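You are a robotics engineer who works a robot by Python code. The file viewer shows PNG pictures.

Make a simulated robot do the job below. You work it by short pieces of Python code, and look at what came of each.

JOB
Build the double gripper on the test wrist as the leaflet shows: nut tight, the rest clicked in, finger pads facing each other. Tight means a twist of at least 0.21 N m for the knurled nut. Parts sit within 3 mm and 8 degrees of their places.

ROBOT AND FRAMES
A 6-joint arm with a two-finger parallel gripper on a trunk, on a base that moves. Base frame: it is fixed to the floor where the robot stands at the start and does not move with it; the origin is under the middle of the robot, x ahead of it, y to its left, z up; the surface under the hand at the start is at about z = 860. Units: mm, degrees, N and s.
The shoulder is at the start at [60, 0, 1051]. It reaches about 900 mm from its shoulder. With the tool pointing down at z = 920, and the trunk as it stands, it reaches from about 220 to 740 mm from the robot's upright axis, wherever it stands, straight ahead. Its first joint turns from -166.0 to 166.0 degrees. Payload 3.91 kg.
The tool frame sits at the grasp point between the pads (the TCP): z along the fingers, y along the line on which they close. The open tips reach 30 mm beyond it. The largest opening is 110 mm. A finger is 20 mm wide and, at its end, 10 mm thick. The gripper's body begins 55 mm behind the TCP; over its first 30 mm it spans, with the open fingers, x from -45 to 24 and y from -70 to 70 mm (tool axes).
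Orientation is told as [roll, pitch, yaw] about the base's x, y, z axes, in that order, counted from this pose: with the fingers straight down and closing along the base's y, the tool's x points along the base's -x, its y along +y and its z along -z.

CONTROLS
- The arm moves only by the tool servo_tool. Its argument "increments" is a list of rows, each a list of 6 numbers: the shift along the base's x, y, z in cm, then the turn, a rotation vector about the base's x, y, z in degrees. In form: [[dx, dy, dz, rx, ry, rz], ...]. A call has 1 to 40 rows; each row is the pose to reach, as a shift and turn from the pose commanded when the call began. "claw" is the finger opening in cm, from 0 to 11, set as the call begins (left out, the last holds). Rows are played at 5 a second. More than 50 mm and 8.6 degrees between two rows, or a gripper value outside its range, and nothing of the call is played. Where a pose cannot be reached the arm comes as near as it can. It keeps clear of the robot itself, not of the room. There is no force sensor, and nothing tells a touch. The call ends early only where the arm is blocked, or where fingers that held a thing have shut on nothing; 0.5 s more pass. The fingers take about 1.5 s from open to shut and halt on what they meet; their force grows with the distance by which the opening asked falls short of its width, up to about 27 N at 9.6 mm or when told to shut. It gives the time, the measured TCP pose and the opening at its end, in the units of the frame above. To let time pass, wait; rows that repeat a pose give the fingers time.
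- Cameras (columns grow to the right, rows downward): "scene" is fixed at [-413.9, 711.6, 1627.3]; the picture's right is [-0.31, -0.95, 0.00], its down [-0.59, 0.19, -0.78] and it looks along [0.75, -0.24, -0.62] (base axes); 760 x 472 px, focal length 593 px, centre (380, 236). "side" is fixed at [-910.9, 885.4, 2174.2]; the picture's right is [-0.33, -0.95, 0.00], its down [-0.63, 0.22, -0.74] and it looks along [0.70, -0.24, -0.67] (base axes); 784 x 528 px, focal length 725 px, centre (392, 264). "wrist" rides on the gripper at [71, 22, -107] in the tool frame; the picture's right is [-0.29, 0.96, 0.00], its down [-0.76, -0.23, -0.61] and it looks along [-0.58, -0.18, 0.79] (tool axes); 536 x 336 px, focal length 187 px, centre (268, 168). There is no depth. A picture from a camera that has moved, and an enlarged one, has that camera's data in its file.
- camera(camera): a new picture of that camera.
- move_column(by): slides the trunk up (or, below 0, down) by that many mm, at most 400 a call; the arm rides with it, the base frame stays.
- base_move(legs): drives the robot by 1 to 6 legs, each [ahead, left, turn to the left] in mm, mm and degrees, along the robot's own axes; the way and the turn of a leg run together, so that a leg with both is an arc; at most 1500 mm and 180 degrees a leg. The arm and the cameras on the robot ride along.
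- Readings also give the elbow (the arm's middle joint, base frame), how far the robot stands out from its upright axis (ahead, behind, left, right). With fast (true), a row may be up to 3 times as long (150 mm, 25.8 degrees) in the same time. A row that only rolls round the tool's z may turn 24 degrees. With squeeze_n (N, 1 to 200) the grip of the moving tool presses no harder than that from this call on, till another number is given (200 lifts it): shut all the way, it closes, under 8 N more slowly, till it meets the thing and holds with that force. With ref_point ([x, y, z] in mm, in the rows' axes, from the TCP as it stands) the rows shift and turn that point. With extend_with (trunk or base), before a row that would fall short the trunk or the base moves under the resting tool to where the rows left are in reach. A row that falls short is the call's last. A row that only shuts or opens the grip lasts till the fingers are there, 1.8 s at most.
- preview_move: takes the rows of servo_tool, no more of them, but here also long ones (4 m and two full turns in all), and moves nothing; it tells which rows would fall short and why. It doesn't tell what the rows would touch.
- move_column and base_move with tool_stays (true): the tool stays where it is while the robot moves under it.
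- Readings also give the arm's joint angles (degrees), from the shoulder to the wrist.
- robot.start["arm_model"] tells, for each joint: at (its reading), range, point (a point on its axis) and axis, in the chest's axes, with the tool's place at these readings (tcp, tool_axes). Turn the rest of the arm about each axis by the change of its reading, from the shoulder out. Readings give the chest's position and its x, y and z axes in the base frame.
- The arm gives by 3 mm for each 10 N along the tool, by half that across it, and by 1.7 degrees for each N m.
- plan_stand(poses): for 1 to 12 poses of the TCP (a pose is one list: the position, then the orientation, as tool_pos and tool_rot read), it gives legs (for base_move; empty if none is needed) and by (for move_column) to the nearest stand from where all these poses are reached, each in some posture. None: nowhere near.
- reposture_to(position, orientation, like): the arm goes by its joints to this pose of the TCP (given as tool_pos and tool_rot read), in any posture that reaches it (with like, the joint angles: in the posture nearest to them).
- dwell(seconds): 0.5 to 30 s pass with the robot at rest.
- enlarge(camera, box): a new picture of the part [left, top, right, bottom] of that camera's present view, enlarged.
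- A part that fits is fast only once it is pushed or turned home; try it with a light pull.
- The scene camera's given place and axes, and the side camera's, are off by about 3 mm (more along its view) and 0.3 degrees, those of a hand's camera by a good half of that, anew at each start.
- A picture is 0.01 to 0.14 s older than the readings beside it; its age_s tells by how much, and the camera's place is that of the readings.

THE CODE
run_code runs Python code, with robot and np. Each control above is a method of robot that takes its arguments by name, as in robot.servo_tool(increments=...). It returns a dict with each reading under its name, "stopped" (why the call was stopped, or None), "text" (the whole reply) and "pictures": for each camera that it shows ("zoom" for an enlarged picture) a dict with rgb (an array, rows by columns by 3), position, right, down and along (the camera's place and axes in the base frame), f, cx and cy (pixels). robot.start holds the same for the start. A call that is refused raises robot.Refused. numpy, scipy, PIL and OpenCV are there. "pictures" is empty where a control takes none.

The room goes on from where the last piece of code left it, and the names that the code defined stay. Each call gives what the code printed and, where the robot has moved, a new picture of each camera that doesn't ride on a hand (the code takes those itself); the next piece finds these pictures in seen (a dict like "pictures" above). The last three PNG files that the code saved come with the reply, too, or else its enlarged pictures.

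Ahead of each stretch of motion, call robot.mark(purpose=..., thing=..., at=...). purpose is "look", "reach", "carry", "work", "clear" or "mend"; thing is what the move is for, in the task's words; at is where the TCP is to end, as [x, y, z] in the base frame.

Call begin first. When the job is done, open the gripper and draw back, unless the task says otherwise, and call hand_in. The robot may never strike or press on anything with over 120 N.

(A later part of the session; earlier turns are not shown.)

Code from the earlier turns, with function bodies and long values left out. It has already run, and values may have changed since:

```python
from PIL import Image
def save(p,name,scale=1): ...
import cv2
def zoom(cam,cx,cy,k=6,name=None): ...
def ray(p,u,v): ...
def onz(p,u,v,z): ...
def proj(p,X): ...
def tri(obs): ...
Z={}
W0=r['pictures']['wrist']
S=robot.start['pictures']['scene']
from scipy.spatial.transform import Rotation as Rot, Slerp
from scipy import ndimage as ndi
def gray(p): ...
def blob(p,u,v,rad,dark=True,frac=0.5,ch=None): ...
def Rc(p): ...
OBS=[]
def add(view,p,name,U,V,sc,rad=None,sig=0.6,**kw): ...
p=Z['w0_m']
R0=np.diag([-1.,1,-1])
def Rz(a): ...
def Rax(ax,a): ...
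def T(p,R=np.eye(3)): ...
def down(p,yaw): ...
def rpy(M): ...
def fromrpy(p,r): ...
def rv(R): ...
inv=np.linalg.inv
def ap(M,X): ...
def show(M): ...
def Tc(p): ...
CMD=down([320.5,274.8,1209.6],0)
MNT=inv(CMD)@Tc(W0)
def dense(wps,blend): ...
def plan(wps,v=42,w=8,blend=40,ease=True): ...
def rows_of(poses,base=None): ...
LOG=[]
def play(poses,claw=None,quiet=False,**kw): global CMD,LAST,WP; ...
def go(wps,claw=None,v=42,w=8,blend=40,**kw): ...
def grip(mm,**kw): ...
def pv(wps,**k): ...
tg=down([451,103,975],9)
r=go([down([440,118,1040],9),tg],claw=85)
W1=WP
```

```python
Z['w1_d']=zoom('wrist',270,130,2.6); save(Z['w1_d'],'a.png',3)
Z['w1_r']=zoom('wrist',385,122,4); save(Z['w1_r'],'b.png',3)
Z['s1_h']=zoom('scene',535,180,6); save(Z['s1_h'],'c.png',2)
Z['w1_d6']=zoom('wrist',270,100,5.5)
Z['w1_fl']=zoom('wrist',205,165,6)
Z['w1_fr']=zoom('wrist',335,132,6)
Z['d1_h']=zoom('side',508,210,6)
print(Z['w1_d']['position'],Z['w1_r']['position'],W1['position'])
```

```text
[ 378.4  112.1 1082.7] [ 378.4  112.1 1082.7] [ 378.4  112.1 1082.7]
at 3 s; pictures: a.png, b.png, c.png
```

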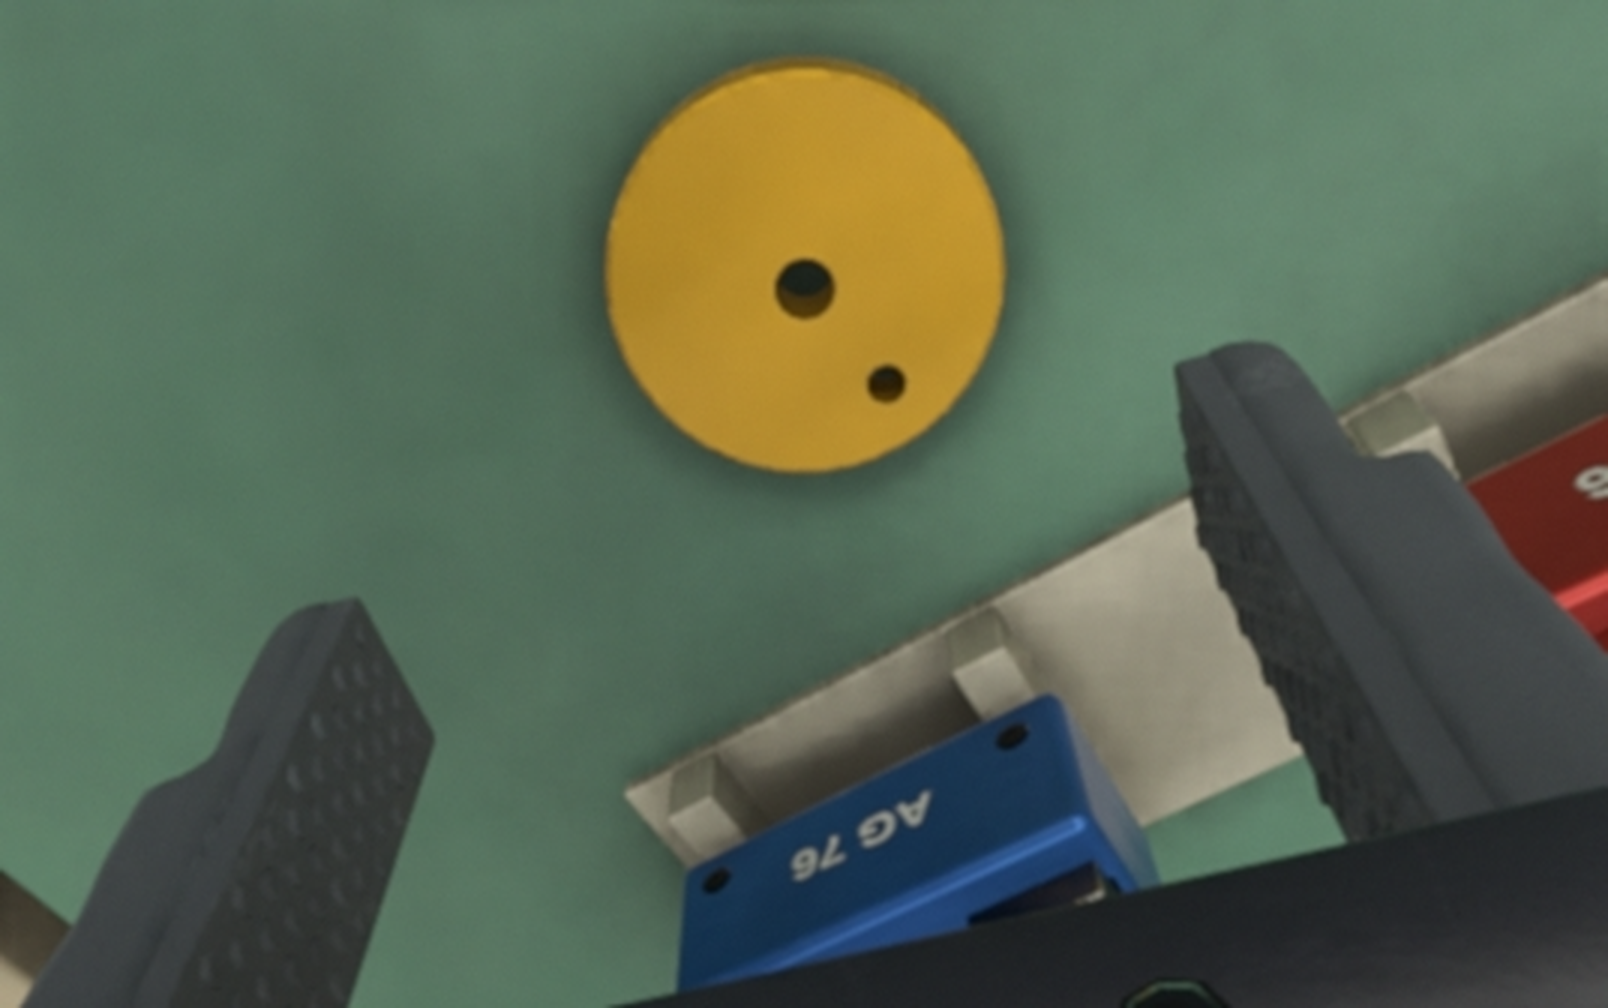

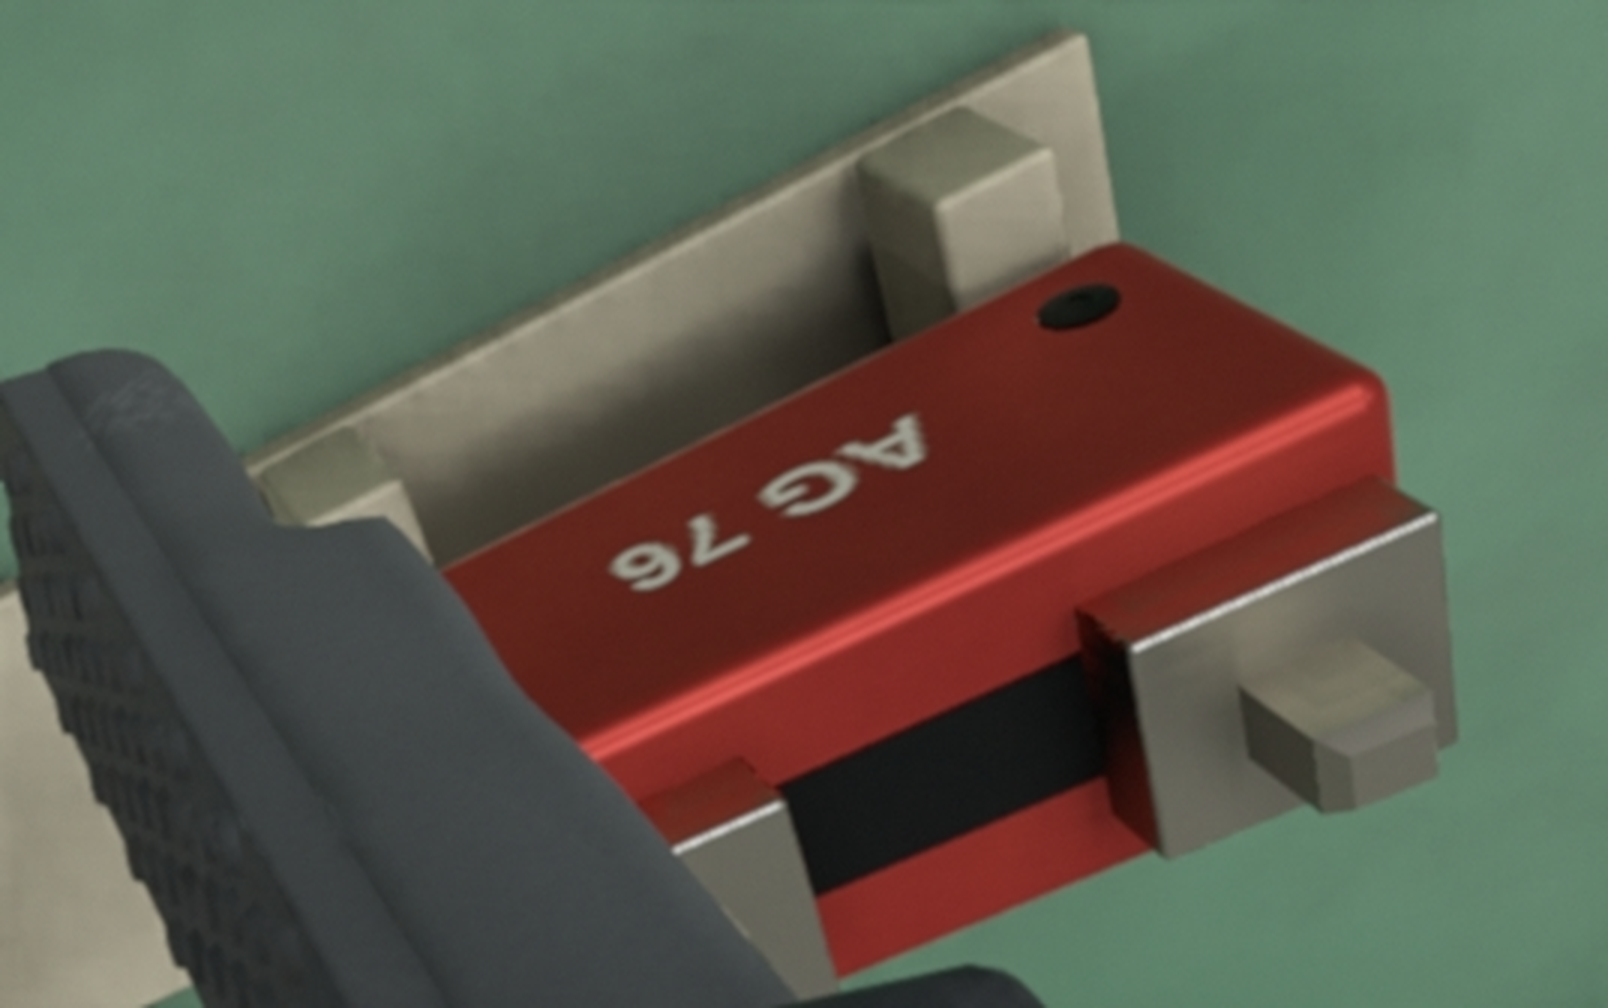

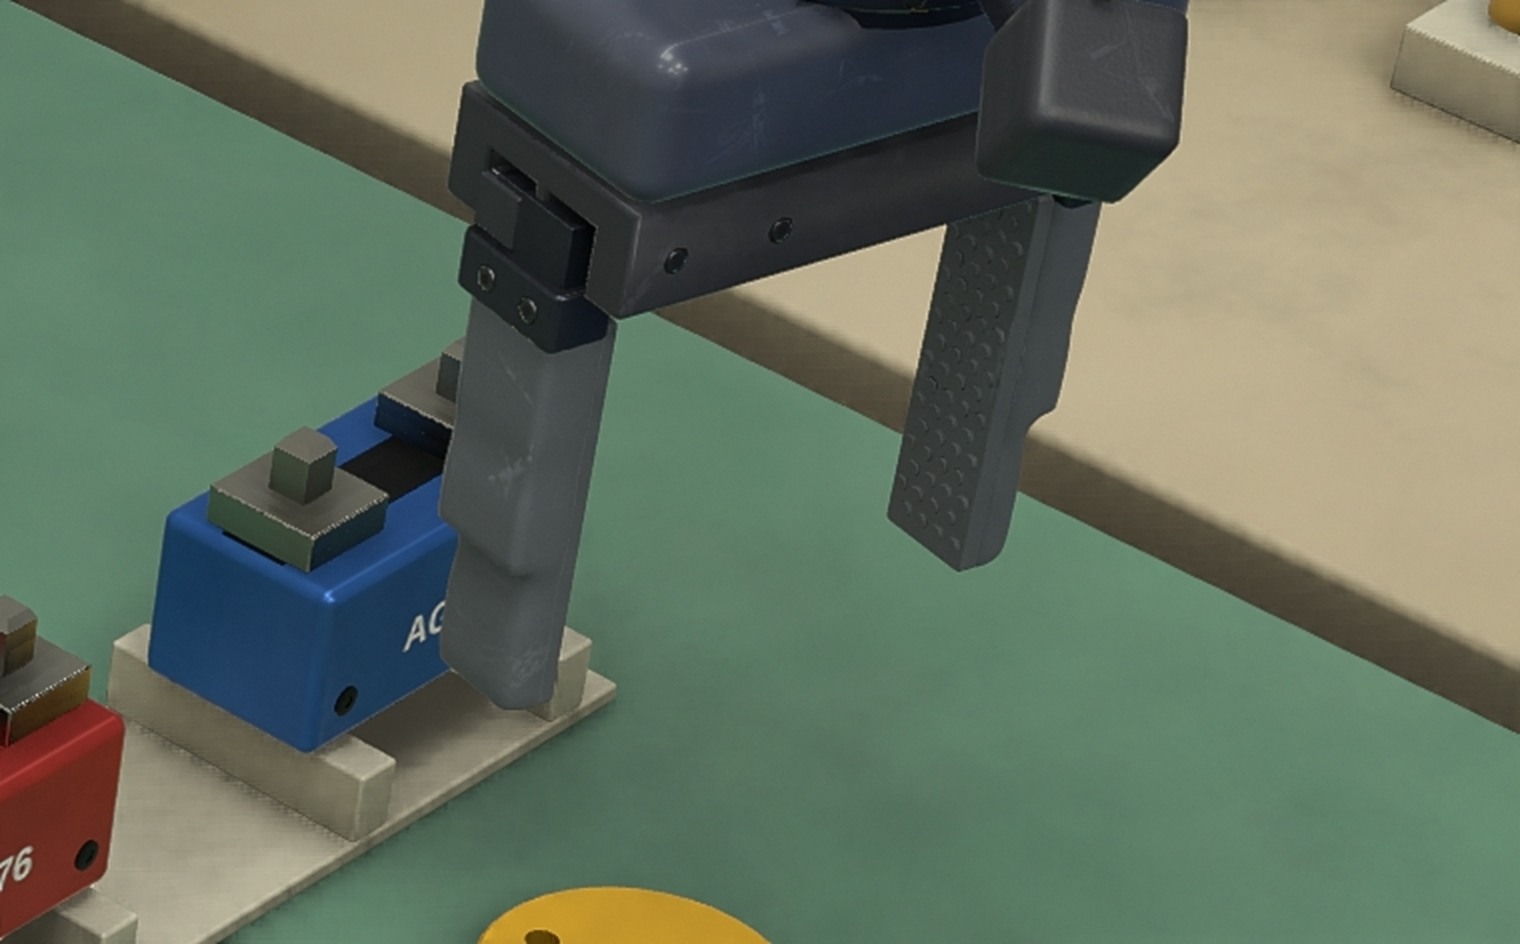

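```python
PAR={};FAC=[]
def dT(x): return T(x[:3],cv2.Rodrigues(np.radians(np.asarray(x[3:6],float)))[0])
def lT(M): return np.r_[M[:3,3],np.degrees(cv2.Rodrigues(np.ascontiguousarray(M[:3,:3]))[0].ravel())] if np.trace(M[:3,:3])<2.99 else np.r_[M[:3,3],np.degrees([M[2,1]-M[1,2],M[0,2]-M[2,0],M[1,0]-M[0,1]])/2]
def par(n,v,sig=None):
    PAR[n]=np.array(v,float).ravel()
    FAC[:]=[f for f in FAC if f[0]!='prior '+n]
    if sig is not None:
        v0=PAR[n].copy(); s=np.array(sig,float)
        FAC.append(('prior '+n,[n],lambda x,v0=v0,s=s:(x-v0)/s))
def fac(label,names,fn):
    FAC[:]=[f for f in FAC if f[0]!=label]; FAC.append((label,names,fn))
def solve(it=5,verbose=2.5):
    global COV,IDX
    IDX={};n=0
    for k,v in PAR.items(): IDX[k]=np.arange(n,n+len(v));n+=len(v)
    for _ in range(it):
        H=np.eye(n)*1e-6;g=np.zeros(n);out=[];c=0;m=0
        for lab,names,fn in FAC:
            a=[PAR[k].copy() for k in names];r=np.atleast_1d(fn(*a)).ravel();J=[]
            for x in a:
                for i in range(len(x)):
                    x[i]+=1e-3;J.append((np.atleast_1d(fn(*a)).ravel()-r)/1e-3);x[i]-=1e-3
            J=np.array(J).T;ix=np.concatenate([IDX[k] for k in names])
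            np.add.at(H,np.ix_(ix,ix),J.T@J);np.add.at(g,ix,J.T@r);c+=r@r;m+=len(r)
            if np.abs(r).max()>verbose: out.append((lab,r.round(1) if len(r)<9 else np.abs(r).max().round(1)))
        d=-np.linalg.solve(H,g)
        for k in PAR: PAR[k]=PAR[k]+d[IDX[k]]
        if np.abs(d).max()<0.01:break
    COV=np.linalg.inv(H)
    print('chi2',round(c,1),'m-n',m-n,out)
def sd(k): return np.sqrt(np.diag(COV)[IDX[k]])
def pr(*ks):
    for k in ks: print(k,PAR[k].round(2),'+-',sd(k).round(2))
FIX={'scene':Tc(robot.start['pictures']['scene']),'side':Tc(robot.start['pictures']['side'])}
for c in FIX: par(c,np.zeros(6),[3,3,6,.3,.3,.3])
MN=MNT.copy(); MN[:3,3]=[71,21.6,-107]
MNT=MN.copy()
par('mnt',np.zeros(6),[1.7,1.7,3,.18,.18,.18]); par('mn0',np.zeros(6),[.3,.3,.3,.1,.1,.1]); par('off0',np.zeros(6),[1.5,1.5,1.5,.2,.2,.2])
STOP={}; OFF='off0'
def stop(k,log=None,sc=0.5,free=True):
    cm,tc,rd,w,J=LOG[-1] if log is None else log
    STOP[k]=dict(T=cm.copy(),w=w,J=J,tc=tc,rd=rd)
    par(k,np.zeros(6))
    s=np.array([.6]*3+[.1]*3)
    fac(k+' cam',[k,'mn0'],lambda x,m:lT(inv(tc)@cm@dT(x)@dT(m)@MN)/s)
    fac(k+' read',[k],lambda x:lT(inv(rd)@cm@dT(x))/s)
    def f(x,o):
        M=cm@dT(x); E=T(M[:3,3]-cm[:3,3],M[:3,:3]@cm[:3,:3].T); return (lT(E)-o)/np.array([sc]*3+[sc/5]*3)
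    if free: fac(k+' cmd',[k,OFF],f)
def tool(k): return STOP[k]['T']@dT(PAR[k])
def camfn(view):
    if view in FIX: return [view],lambda x:FIX[view]@dT(x)
    return [view,'mnt'],lambda x,m:STOP[view]['T']@dT(x)@MN@dT(m)
def camT(view):
    n,f=camfn(view);return f(*[PAR[k] for k in n])
def cor(view,p):
    M=camT(view);q=dict(p);q.update(position=M[:3,3],right=M[:3,0],down=M[:3,1],along=M[:3,2]);return q
def pix(M,p,X):
    Y=(np.asarray(X)-M[:3,3])@M[:3,:3]; return Y[...,:2]/Y[...,2:]*p['f']+[p['cx'],p['cy']]
PT={}
def pt(name): n,f=PT[name]; return f(*[PAR[k] for k in n])
def freept(name,X): par(name,X,50); PT[name]=([name],lambda x:x)
def ob(view,p,name,U,V,sc=1,rad=None,sig=0.7,**kw):
    uv=np.array([U/sc,V/sc])
    if rad:
        uv2=blob(p,*uv,rad,**kw)
        if np.linalg.norm(uv2-uv)>2: print('far',name,view,uv,uv2)
        uv=uv2; sig=min(sig,0.4)
    cn,cf=camfn(view);pn,pf=PT[name];k=len(cn)
    K={a:p[a] for a in('f','cx','cy')}
    fac(f'{view}:{name}',cn+pn,lambda *a:(pix(cf(*a[:k]),K,pf(*a[k:]))-uv)/sig)
def F4(x): return T(x[:3],Rz(x[3]))
def Rz(a):
    c,s=np.cos(np.radians(a)),np.sin(np.radians(a));return np.array([[c,-s,0],[s,c,0],[0,0,1.]])
par('TW',[373.4,421,872.3,24],50);par('twd',[50,65,152.7,19,98.3],5)
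for n,(i,j) in dict(A=(1,1),B=(-1,1),C=(-1,-1),D=(1,-1)).items(): PT[n]=(['TW','twd'],lambda x,d,i=i,j=j:ap(F4(x),[i*d[0],j*d[1],0]))
PT['stud']=(['TW','twd'],lambda x,d:ap(F4(x),[0,0,d[2]]));PT['pin']=(['TW','twd'],lambda x,d:ap(F4(x),[d[3],0,d[4]]))
par('RED',[499,228,886,24.5],50);par('BLUE',[553,108,884,24.5],50);par('md',[20.5,30,25,43],5)
fac('samez',['RED','BLUE'],lambda a,b:(a[2]-b[2])/.05)
for c,o in(('r','RED'),('b','BLUE')):
    for i,s in(('1',1),('2',-1)):
        PT[c+i]=([o,'md'],lambda x,d,s=s:ap(F4(x),[-d[0],s*d[1],0]));PT[c+'t'+i]=([o,'md'],lambda x,d,s=s:ap(F4(x),[0,s*d[2],d[3]]))
par('DISC',[451,103,868,33],50)
PT['dc']=(['DISC'],lambda x:x[:3]);PT['dp']=(['DISC','twd'],lambda x,d:ap(F4(x),[d[3],0,0]))
stop('w0',(down([320.5,274.8,1209.6],0),Tc(W0),fromrpy(robot.start['tool_pos'],robot.start['tool_rot']),110.,robot.start['joint angles']))
stop('w1')
for v,p,n,u,vv,s in OBS: ob(v,p,n,u,vv,sig=max(s,.4)*(1.5 if 't' in n[1:2] and n!='stud' else 1))
p=Z['w1_d']
ob('w1',p,'dc',805,289,3,15);ob('w1',p,'dp',886,384,3,10);ob('w1',p,'b1',1011,737,3,8);ob('w1',p,'b2',716,880,3,7)
ob('w1',Z['w1_r'],'r1',1078,307,3,19);ob('w1',Z['w1_r'],'rt1',1394,765,3,sig=1)
par('fing',[10,0.3,30],[.3,.6,.3])
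def fingpt(k,sx,sy):
    n=f'f{k}{sx}{sy}';w=STOP[k]['w']
    PT[n]=([k,'fing'],lambda x,d:ap(STOP[k]['T']@dT(x),[sx*d[0],sy*(w/2+d[1]),d[2]]));return n
ob('w1',p,fingpt('w1',1,-1),357,597,3);ob('w1',p,fingpt('w1',-1,-1),436,739,3);ob('w1',p,fingpt('w1',1,1),1174,366,3)
ob('w0',Z['w0_m'],fingpt('w0',1,-1),121,390,3,sig=1);ob('w0',Z['w0_m'],fingpt('w0',-1,-1),267,630,3,sig=1);ob('w0',Z['w0_w'],fingpt('w0',1,1),749,903,3)
p=Z['s1_h']
ob('scene',p,fingpt('w1',1,-1),959,571,2,sig=1);ob('scene',p,fingpt('w1',-1,-1),887,518,2,sig=1)
solve();pr('scene','side','mnt','mn0','off0','w0','w1','TW','twd','RED','BLUE','md','DISC','fing')
```

```text
chi2 45.8 m-n 145 []
scene [ 2.21 -0.23 -2.35  0.02  0.01 -0.12] +- [1.51 1.5  2.24 0.08 0.07 0.07]
side [ 1.4   1.18  3.9   0.01 -0.14 -0.21] +- [2.16 2.15 3.53 0.07 0.06 0.07]
mnt [1.32 0.15 0.34 0.06 0.11 0.11] +- [0.27 0.34 0.78 0.09 0.08 0.07]
mn0 [-0.05 -0.17  0.27 -0.04 -0.01 -0.  ] +- [0.27 0.27 0.27 0.07 0.07 0.07]
off0 [ 0.35 -0.19  1.   -0.03  0.   -0.08] +- [0.46 0.46 0.46 0.08 0.08 0.08]
w0 [-0.06  0.4  -0.62  0.06  0.02  0.03] +- [0.37 0.36 0.37 0.06 0.06 0.06]
w1 [-0.53 -0.9  -1.49  0.01 -0.01  0.15] +- [0.37 0.37 0.38 0.07 0.07 0.06]
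TW [372.59 422.11 873.7   24.02] +- [0.67 0.53 0.92 0.09]
twd [ 49.83  64.82 152.73  18.95  98.34] +- [0.12 0.14 0.39 0.12 0.33]
RED [496.21 231.6  889.03  24.08] +- [0.62 0.45 0.79 0.17]
BLUE [548.9  113.21 889.03  24.  ] +- [0.66 0.47 0.79 0.17]
md [20.58 28.89 24.23 43.25] +- [0.23 0.08 0.18 0.25]
DISC [448.07 106.95 870.12  32.99] +- [0.56 0.43 0.77 0.48]
fing [ 9.65  0.79 29.99] +- [0.1  0.26 0.3 ]
at 3 s; pictures: none, as the robot has not moved
```

```python
robot.mark(purpose='reach',thing='yellow disc',at=[448,107,892])
go([down([447.5,107.6,925],9),down([447.5,107.6,890.6],9)],claw=76,v=[30,18])
grip(0)
stop('w2')
Z['w2_d']=zoom('wrist',270,140,2.6); save(Z['w2_d'],'a.png',3)
Z['s2_h']=zoom('scene',525,205,6); save(Z['s2_h'],'b.png',2)
```

```text
t 4.8 cmd [447.5 107.6 890.6] [0. 0. 9.] | cam [447.92 106.51 891.74] [-0.01 -0.03  8.8 ] | read [447.7, 105.9, 893.6] [-0.1, 0.0, 8.9] w 76.2 J [-15.4, 36.3, 0.0, 99.9, -0.1, 43.7, 6.6]
t 6.0 cmd [447.5 107.6 890.6] [0. 0. 9.] | cam [448.58 106.81 893.1 ] [-0.08  0.18  8.94] | read [448.2, 105.7, 894.1] [-0.1, 0.1, 8.9] w 56.1 J [-15.3, 36.3, 0.0, 99.8, -0.1, 44.0, 6.6]
at 6 s; pictures: scene, side, a.png, b.png
```

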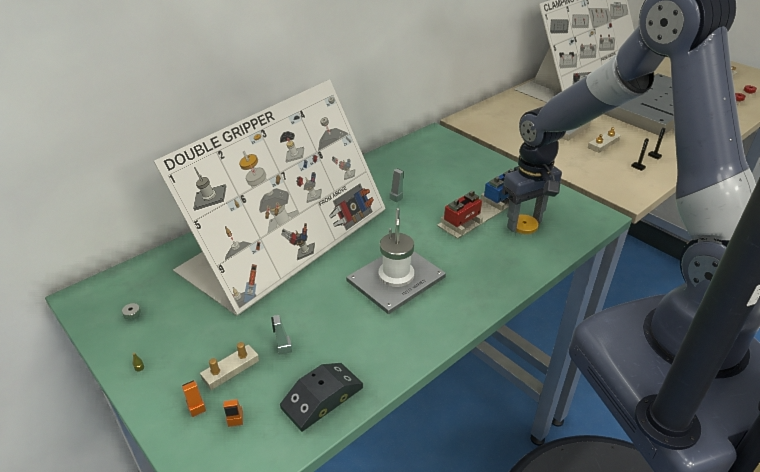

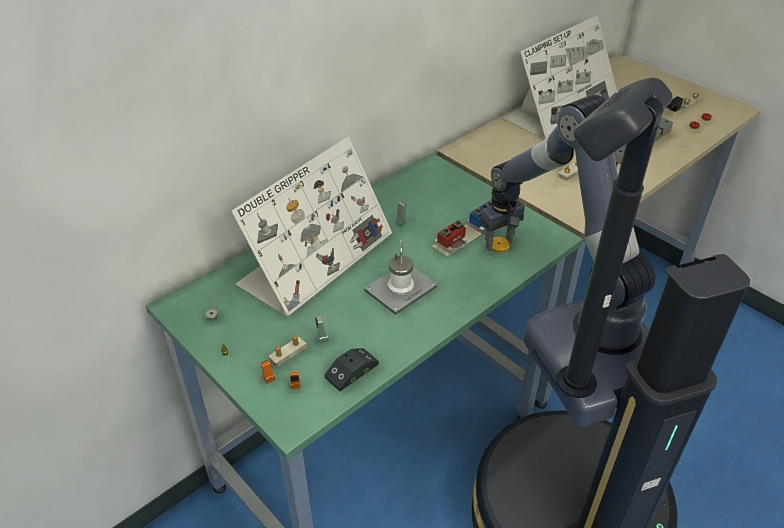

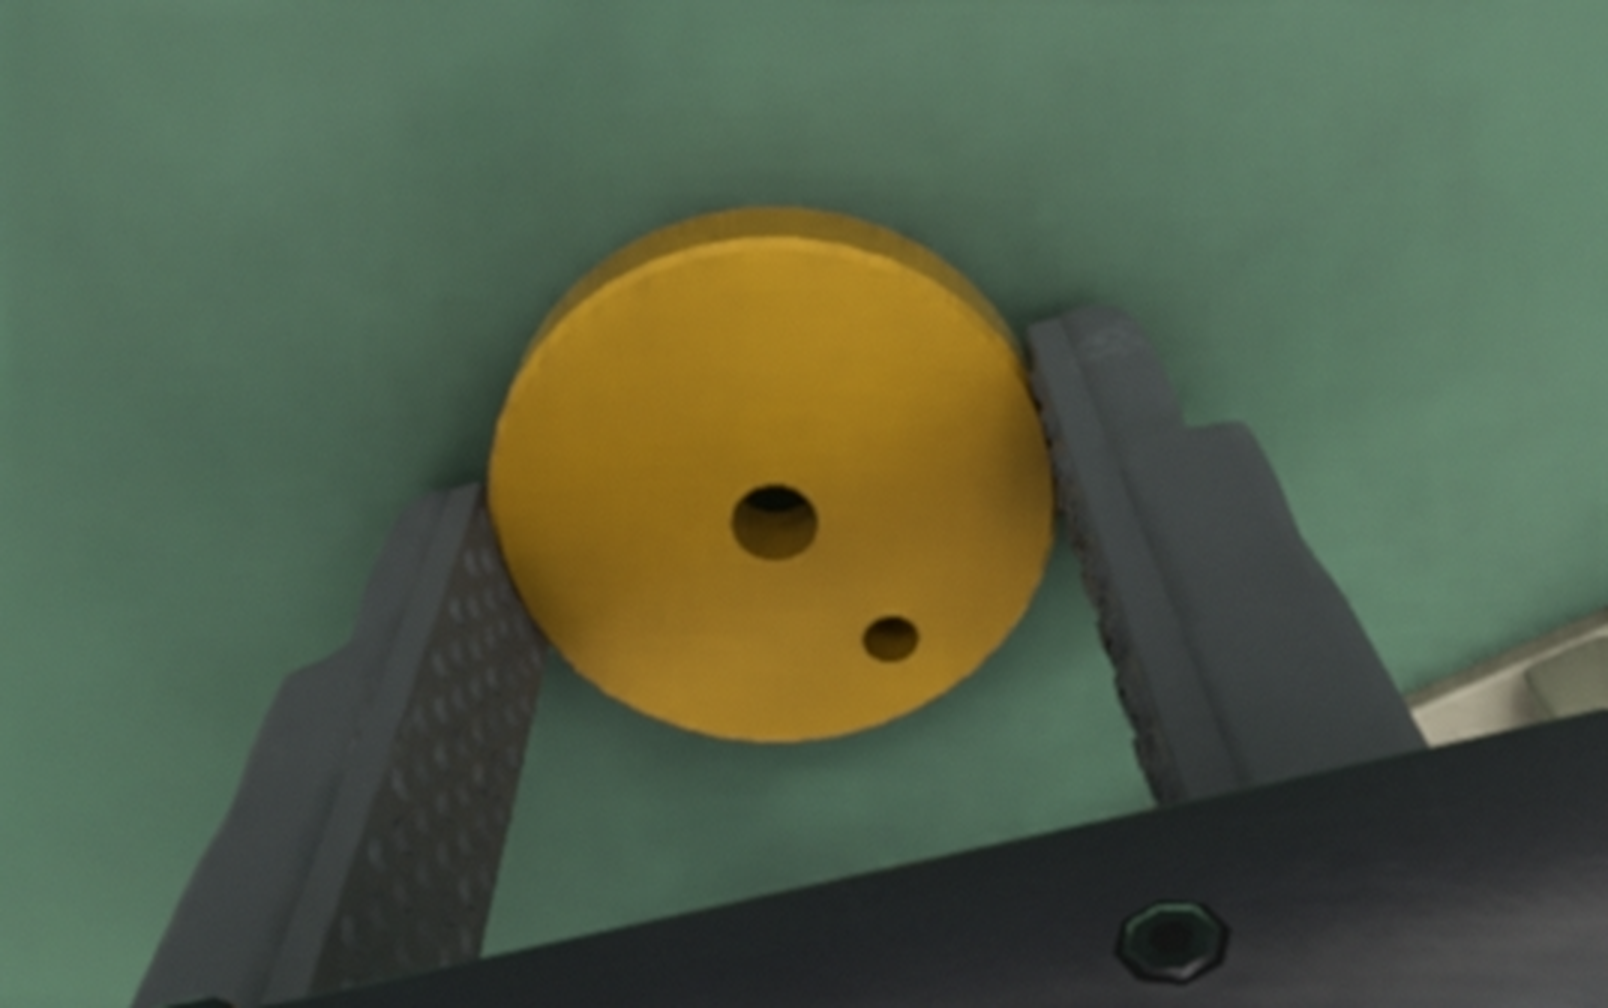

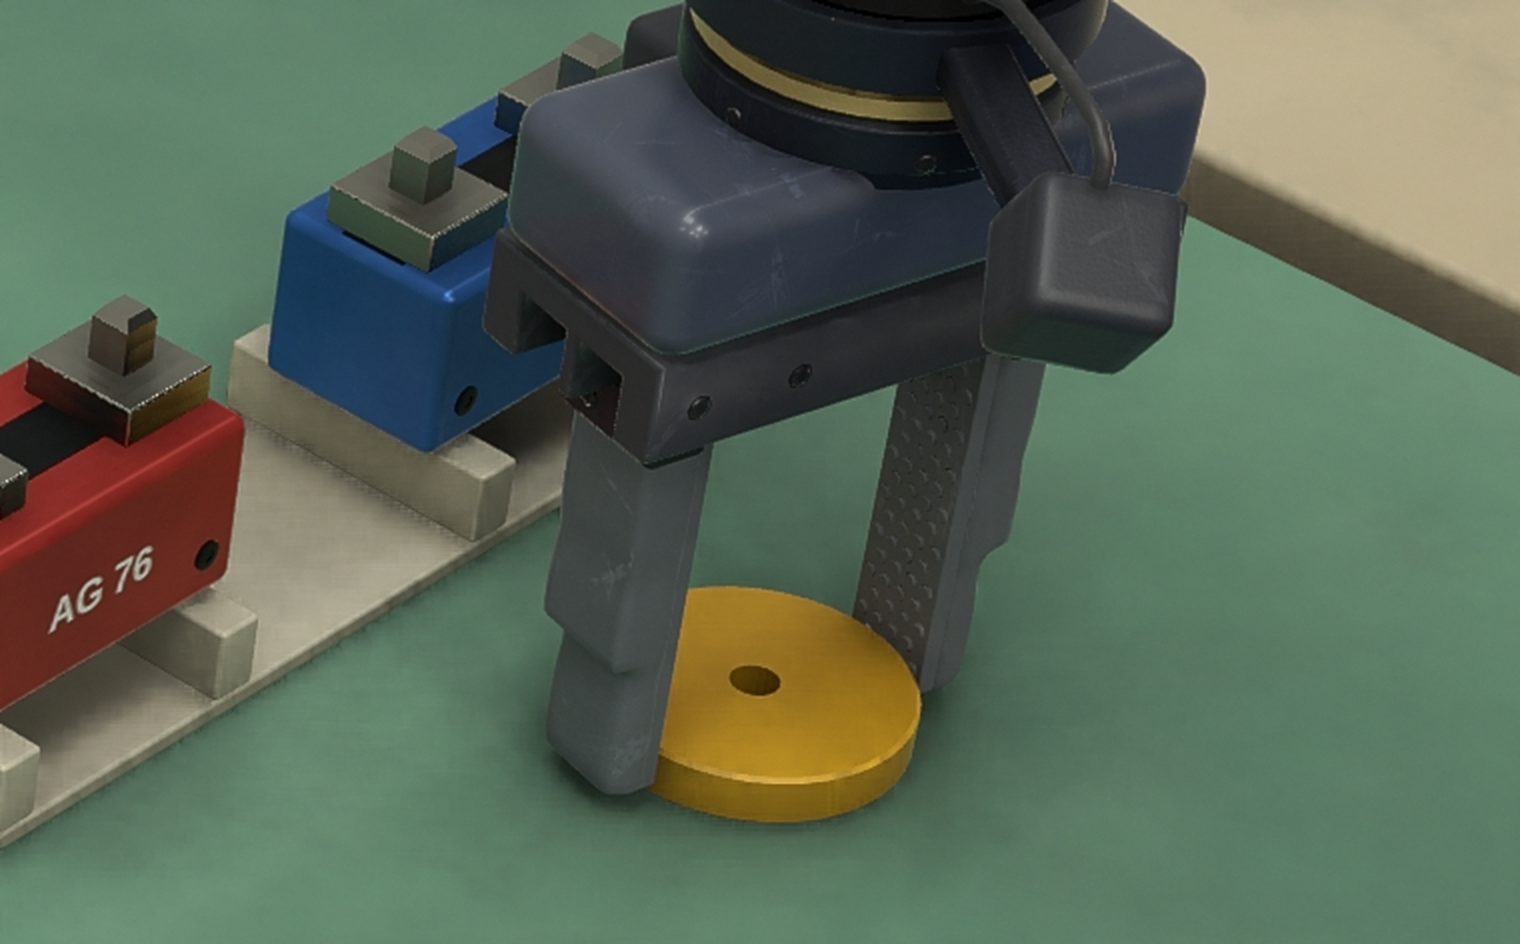

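```python
def circ(c,r,a0=0,a1=360,n=48,R=np.eye(3)):
    a=np.radians(np.linspace(a0,a1,n,endpoint=(a1-a0)<360));return np.asarray(c,float)+np.stack([r*np.cos(a),r*np.sin(a),0*a],1)@R.T
def seg(a,b,n=16,m=.08): t=np.linspace(m,1-m,n)[:,None];return np.asarray(a,float)*(1-t)+np.asarray(b,float)*t
EDG={}
def edge(view,p,label,names,fn,search=4,sig=0.3,ming=1.5,tol=1.0):
    cn,cf=camfn(view);k=len(cn);K={a:p[a] for a in('f','cx','cy')}
    uv=pix(camT(view),K,fn(*[PAR[n] for n in names]))
    t=np.gradient(uv,axis=0,edge_order=2);t/=np.linalg.norm(t,axis=1)[:,None];nr=np.stack([t[:,1],-t[:,0]],1)
    im=ndi.gaussian_filter(np.asarray(p['rgb']).astype(float),(.7,.7,0));H,W=im.shape[:2]
    s=np.arange(-search,search+.01,.25)
    prof=0
    for o in(-1.5,0,1.5):
        Q=uv[:,None]+nr[:,None]*s[None,:,None]+o*t[:,None]-.5
        prof=prof+np.stack([ndi.map_coordinates(im[...,c],[Q[...,1],Q[...,0]],order=3,mode='nearest') for c in range(3)],-1)/3
    g=np.linalg.norm(np.gradient(prof,.25,axis=1),axis=2);i=g[:,1:-1].argmax(1)+1;ar=np.arange(len(i))
    a,b,c=g[ar,i-1],g[ar,i],g[ar,i+1];d=s[i]+.25*np.clip((a-c)/(2*(a-2*b+c)-1e-9),-1,1)
    ok=(b>ming)&(b>=a)&(b>=c)&(uv[:,0]>3)&(uv[:,0]<W-3)&(uv[:,1]>3)&(uv[:,1]<H-3)
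    if ok.sum()>4:
        dm=ndi.median_filter(d[ok],7,mode='mirror');o2=np.abs(d[ok]-dm)<tol;ok[np.where(ok)[0][~o2]]=False
    q=(uv+nr*d[:,None])[ok];n_=nr[ok]
    EDG[view+':'+label]=(view,id(p),names,fn,q,(view,p,label,names,fn,sig,ming,tol))
    if ok.sum()<3: print('no edge',label); FAC[:]=[f for f in FAC if f[0]!=view+':'+label]; return
    w=1/(sig*np.sqrt(max(ok.sum()/3,1)))
    def res(*a):
        r=((pix(cf(*a[:k]),K,fn(*a[k:]))[ok]-q)*n_).sum(1)
        return np.sign(r)*np.sqrt(2*(np.sqrt(1+r*r)-1))*w
    fac(view+':'+label,cn+names,res)
def reedge(pref,search=2.5):
    for k,e in list(EDG.items()):
        if k.startswith(pref) : a=e[5];edge(*a[:5],search=search,sig=a[5],ming=a[6],tol=a[7])
def drop(*labs):
    for l in labs: FAC[:]=[f for f in FAC if f[0]!=l];EDG.pop(l,None)
def over(view,p,name,sc=3,curves=(),pts=(),gamma=1,crop=None):
    im=np.asarray(p['rgb']).astype(float);im=(255*(im/255)**gamma).astype('uint8')
    im=cv2.resize(im,None,fx=sc,fy=sc,interpolation=cv2.INTER_CUBIC);M=camT(view)
    def dot(u,c,r=1):
        if np.all(np.abs(u)<1e4): cv2.circle(im,(int((u[0]*sc-.5)*16),int((u[1]*sc-.5)*16)),int(r*16),c,-1,cv2.LINE_AA,4)
    for k,e in EDG.items():
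        if e[1]==id(p):
            for u in e[4]:dot(u,(0,255,255),1.5)
            for u in pix(M,p,e[3](*[PAR[n] for n in e[2]])):dot(u,(255,0,255),1.2)
    for c in curves:
        for u in pix(M,p,c):dot(u,(255,40,40),1.2)
    for X in pts:dot(pix(M,p,X),(255,255,0),2.5)
    if crop: im=im[crop[1]:crop[3],crop[0]:crop[2]]
    Image.fromarray(im).save(name)
def zoomat(view,X,k=6):
    cam=view if view in FIX else 'wrist'
    K={'scene':robot.start['pictures']['scene'],'side':robot.start['pictures']['side'],'wrist':W0}[cam]
    return zoom(cam,*pix(camT(view),K,X),k)
def auto(view,p,name,rad,**kw):
    u=pix(camT(view),p,pt(name));u=blob(p,*u,rad,**kw);ob(view,p,name,*u,1,rad,**kw)
par('hs1',[23,49,-63],10);par('hs2',[23,26,-63],10)
def handpt(k,h):
    PT[k+h]=([k,h],lambda x,d:ap(STOP[k]['T']@dT(x),d));return k+h
ob('w1',W1,handpt('w1','hs1'),962,455,2.5);ob('w2',Z['w2_d'],handpt('w2','hs2'),1172,940,3,sig=1.5)
ob('scene',Z['s1_h'],handpt('w1','hs1'),677,261,2);ob('scene',Z['s1_h'],handpt('w1','hs2'),780.5,230,2)
ob('scene',Z['s2_h'],handpt('w2','hs1'),699.5,407,2);ob('scene',Z['s2_h'],handpt('w2','hs2'),800,375.5,2)
# things held: pose in the tool frame
HELD={}
def hold(n,M,sig): HELD[n]=M.copy();par(n,np.zeros(6),sig)
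def held(n): return HELD[n]@dT(PAR[n])
def heldT(k,n): return [k,n],lambda x,h:STOP[k]['T']@dT(x)@HELD[n]@dT(h)
def hedge(view,p,k,n,label,fn,extra=[],**kw):
    nm,f=heldT(k,n);edge(view,p,k+n+label,nm+extra,lambda x,h,*e:ap(f(x,h),fn(*e)),**kw)
def hpt(k,n,label,fn,extra=[]):
    nm,f=heldT(k,n);PT[k+n+label]=(nm+extra,lambda x,h,*e:ap(f(x,h),fn(*e)));return k+n+label
solve()
hold('Hd',inv(tool('w2'))@F4(PAR['DISC']),[2,2,2,.3,.3,2]);par('dr',[4.4,3.1,28.5],1)
nm,f=heldT('w2','Hd');fac('disc z',nm+['DISC'],lambda x,h,d,f=f:(f(x,h)[:3,3]-d[:3])/[.3,1,.15])
fac('disc centred',['Hd'],lambda h:(HELD['Hd']@dT(h))[1,3]/.1)
p=Z['w2_d']
ob('w2',p,fingpt('w2',1,-1),480,483,3,sig=1);ob('w2',p,fingpt('w2',1,1),1027,325,3,sig=1)
for it,s in enumerate((5,2.5)):
    hedge('w2',p,'w2','Hd','c',lambda r:circ([0,0,0],r[0]),['dr'],search=s)
    hedge('w2',p,'w2','Hd','p',lambda r,d:circ([d[3],0,0],r[1]),['dr','twd'],search=s)
    hedge('scene',Z['s2_h'],'w2','Hd','c',lambda r:circ([0,0,0],r[0]),['dr'],search=s)
    solve()
pr('mnt','off0','w0','w1','w2','TW','DISC','dr','Hd','hs1','hs2','fing');print(held('Hd'))
tg=F4(np.r_[pt('stud')+[0,0,10+8],PAR['TW'][3]])@inv(held('Hd'));print(show(tg))
tg=down(tg[:3,3]-PAR['off0'][:3],rpy(tg)[2])
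robot.mark(purpose='carry',thing='yellow disc',at=[float(tg[0,3]),float(tg[1,3]),981.])
go([down([447.5,107.6,985],9),down([392,345,tg[2,3]+22],2),down(tg[:3,3]+[0,0,20],rpy(tg)[2]),tg],blend=[50,40,15])
stop('w3');save(WP,'a.png',2.5)
```

```text
chi2 63.7 m-n 169 []
chi2 71.5 m-n 321 []
chi2 71.2 m-n 321 []
mnt [1.26 0.22 0.19 0.06 0.12 0.12] +- [0.23 0.29 0.59 0.07 0.08 0.07]
off0 [ 0.5  -0.59  1.69 -0.06  0.03 -0.08] +- [0.39 0.39 0.39 0.07 0.07 0.07]
w0 [-0.07  0.22 -0.91  0.07  0.02  0.02] +- [0.35 0.34 0.35 0.06 0.06 0.06]
w1 [-0.52 -1.33 -1.52  0.03 -0.03  0.14] +- [0.31 0.31 0.32 0.06 0.06 0.06]
w2 [-0.62 -0.93 -2.83  0.08  0.14  0.1 ] +- [0.32 0.32 0.34 0.07 0.07 0.07]
TW [372.74 422.11 873.44  24.02] +- [0.56 0.47 0.76 0.09]
DISC [448.32 106.46 869.89  33.05] +- [0.41 0.33 0.59 0.48]
dr [ 4.36  2.92 28.5 ] +- [0.05 0.06 1.  ]
Hd [ 0.78 -0.32 -0.2  -0.01  0.    0.19] +- [0.23 0.16 0.52 0.3  0.28 0.35]
hs1 [ 23.37  45.89 -64.16] +- [0.38 0.24 0.55]
hs2 [ 23.31  25.28 -64.14] +- [0.43 0.24 0.58]
fing [ 9.67  0.87 30.  ] +- [0.1  0.19 0.29]
[[-0.91  0.41  0.   -0.39]
 [ 0.41  0.91 -0.    0.05]
 [-0.   -0.   -1.   23.54]
 [ 0.    0.    0.    1.  ]]
[ 372.39  422.09 1067.95] [-0.07  0.12 -0.26]
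t 9.2 cmd [ 371.89  422.68 1066.26] [ 0.    0.   -0.26] | cam [ 370.88  422.69 1068.5 ] [-0.01  0.   -0.32] | read [371.0, 422.2, 1069.2] [0.0, 0.0, -0.3] w 56.1 J [-53.6, 37.2, 0.0, 62.1, 0.0, 80.5, 53.8]
at 9 s; pictures: scene, side, a.png
```

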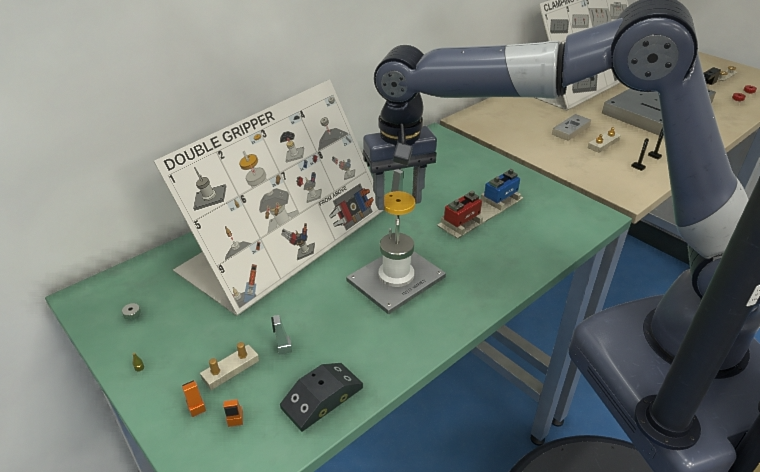

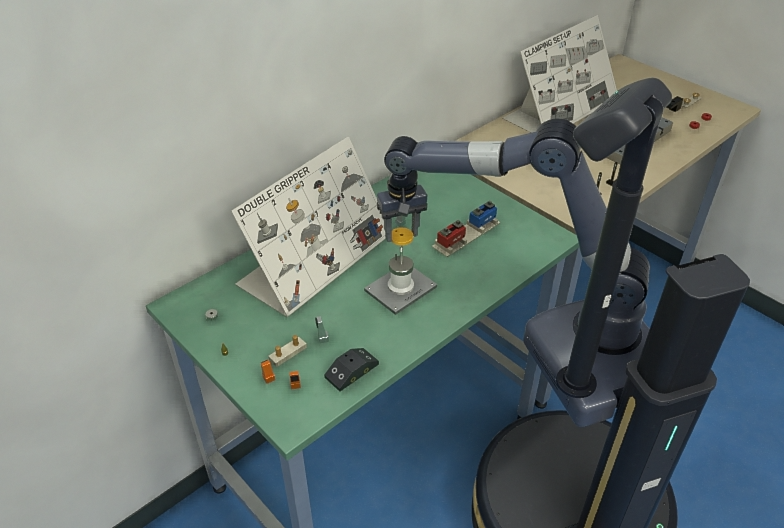

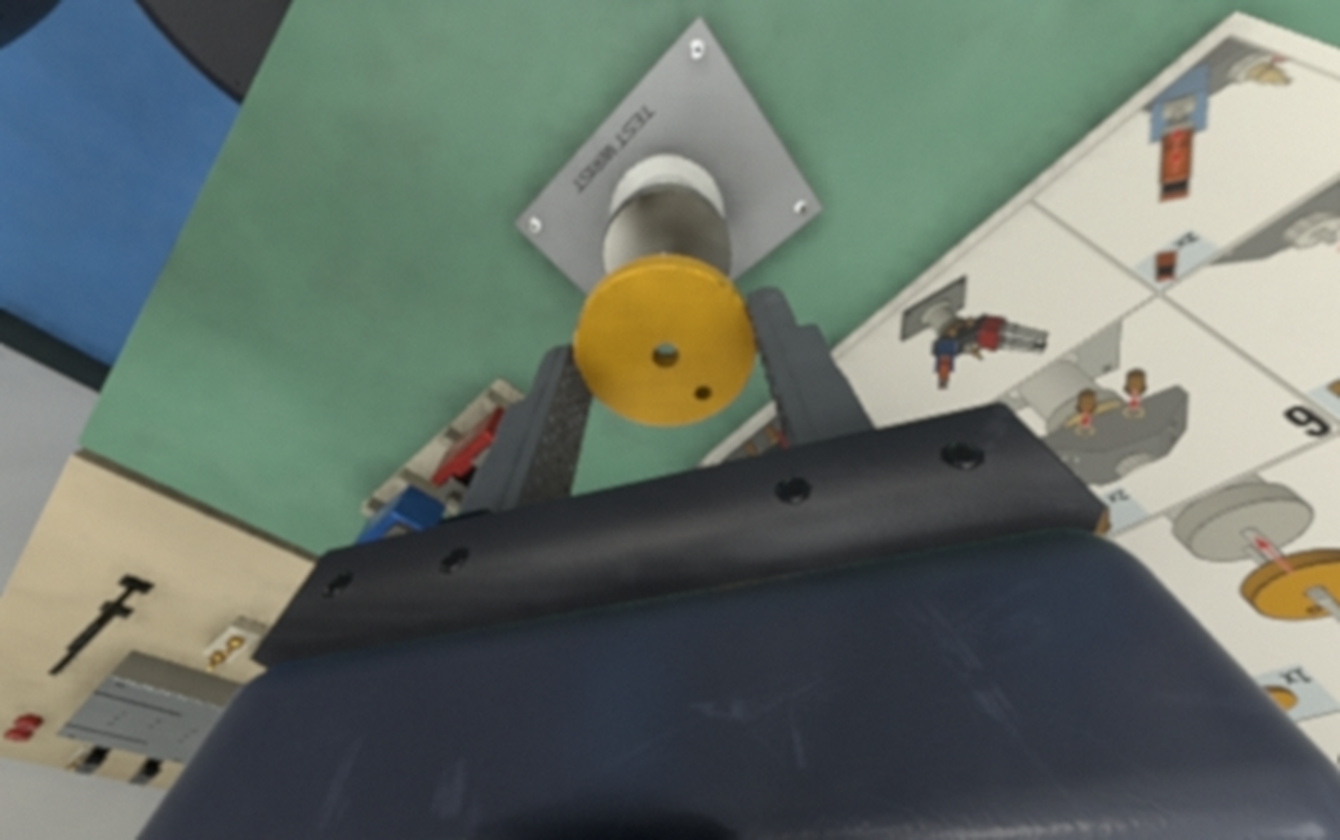

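```python
def screws(k,names='ABCD'):
    for n in names:
        p=zoomat(k,pt(n),6);Z[k+n]=p
        M=camT(k);d=(pt(n)-M[:3,3])@M[:3,2];u=pix(M,p,pt(n));rad=3.3*p['f']/d
        g=ndi.gaussian_filter(gray(p),rad/4);R=int(rad*1.2);x0,y0=max(int(u[0])-R,0),max(int(u[1])-R,0)
        c=g[y0:y0+2*R,x0:x0+2*R];iy,ix=np.unravel_index(c.argmin(),c.shape)
        u2=blob(p,x0+ix+.5,y0+iy+.5,rad,frac=.35);ob(k,p,n,*u2,1,rad,frac=.35);print(n,(u2-u).round(1),end='; ')
screws('w3','ABC')
Z['w3_d']=zoom('wrist',270,140,3.5);Z['s3_h']=zoom('scene',398,192,6);Z['d3_h']=zoom('side',402,232,6)
solve()
for it,s in enumerate((5,2.5)):
    for v,p in(('w3',Z['w3_d']),('scene',Z['s3_h']),('side',Z['d3_h'])):
        hedge(v,p,'w3','Hd','c',lambda r:circ([0,0,0],r[0]),['dr'],search=s)
        hedge(v,p,'w3','Hd','p',lambda r,d:circ([d[3],0,0],r[1]),['dr','twd'],search=min(s,3))
    solve()
pr('mnt','off0','w0','w1','w2','w3','TW','twd','Hd')
E=inv(F4(PAR['TW']))@tool('w3')@held('Hd');print(lT(E))
over('scene',Z['s3_h'],'a.png',2,pts=[pt(handpt('w3','hs1')),pt(handpt('w3','hs2')),pt('stud'),pt('pin')]);over('w3',Z['w3_d'],'b.png',2)
```

```text
A [-0.4  0.4]; B [2.1 4.2]; C [ 4.6 -0.2]; chi2 79.8 m-n 339 []
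chi2 87.3 m-n 627 []
chi2 87.4 m-n 627 []
mnt [1.14 0.2  0.09 0.05 0.15 0.16] +- [0.19 0.27 0.56 0.07 0.06 0.06]
off0 [ 0.15 -0.53  1.95 -0.05  0.02 -0.08] +- [0.34 0.34 0.34 0.06 0.06 0.06]
w0 [ 0.03  0.2  -1.03  0.08  0.02  0.05] +- [0.31 0.31 0.32 0.05 0.06 0.05]
w1 [-0.46 -1.35 -1.64  0.02 -0.02  0.14] +- [0.29 0.29 0.3  0.06 0.06 0.06]
w2 [-0.54 -0.89 -3.04  0.08  0.13  0.09] +- [0.31 0.3  0.31 0.06 0.06 0.07]
w3 [ 0.7  -0.33 -2.32  0.   -0.02  0.04] +- [0.31 0.31 0.3  0.05 0.06 0.06]
TW [372.88 422.27 873.67  23.95] +- [0.46 0.34 0.67 0.07]
twd [ 49.91  64.9  153.    18.99  98.51] +- [0.09 0.1  0.33 0.07 0.29]
Hd [ 0.82 -0.34 -0.29 -0.06 -0.01  0.14] +- [0.21 0.15 0.5  0.28 0.24 0.22]
[ -1.08   0.61 171.28  -0.04  -0.17  -0.03]
at 9 s; pictures: a.png, b.png
```

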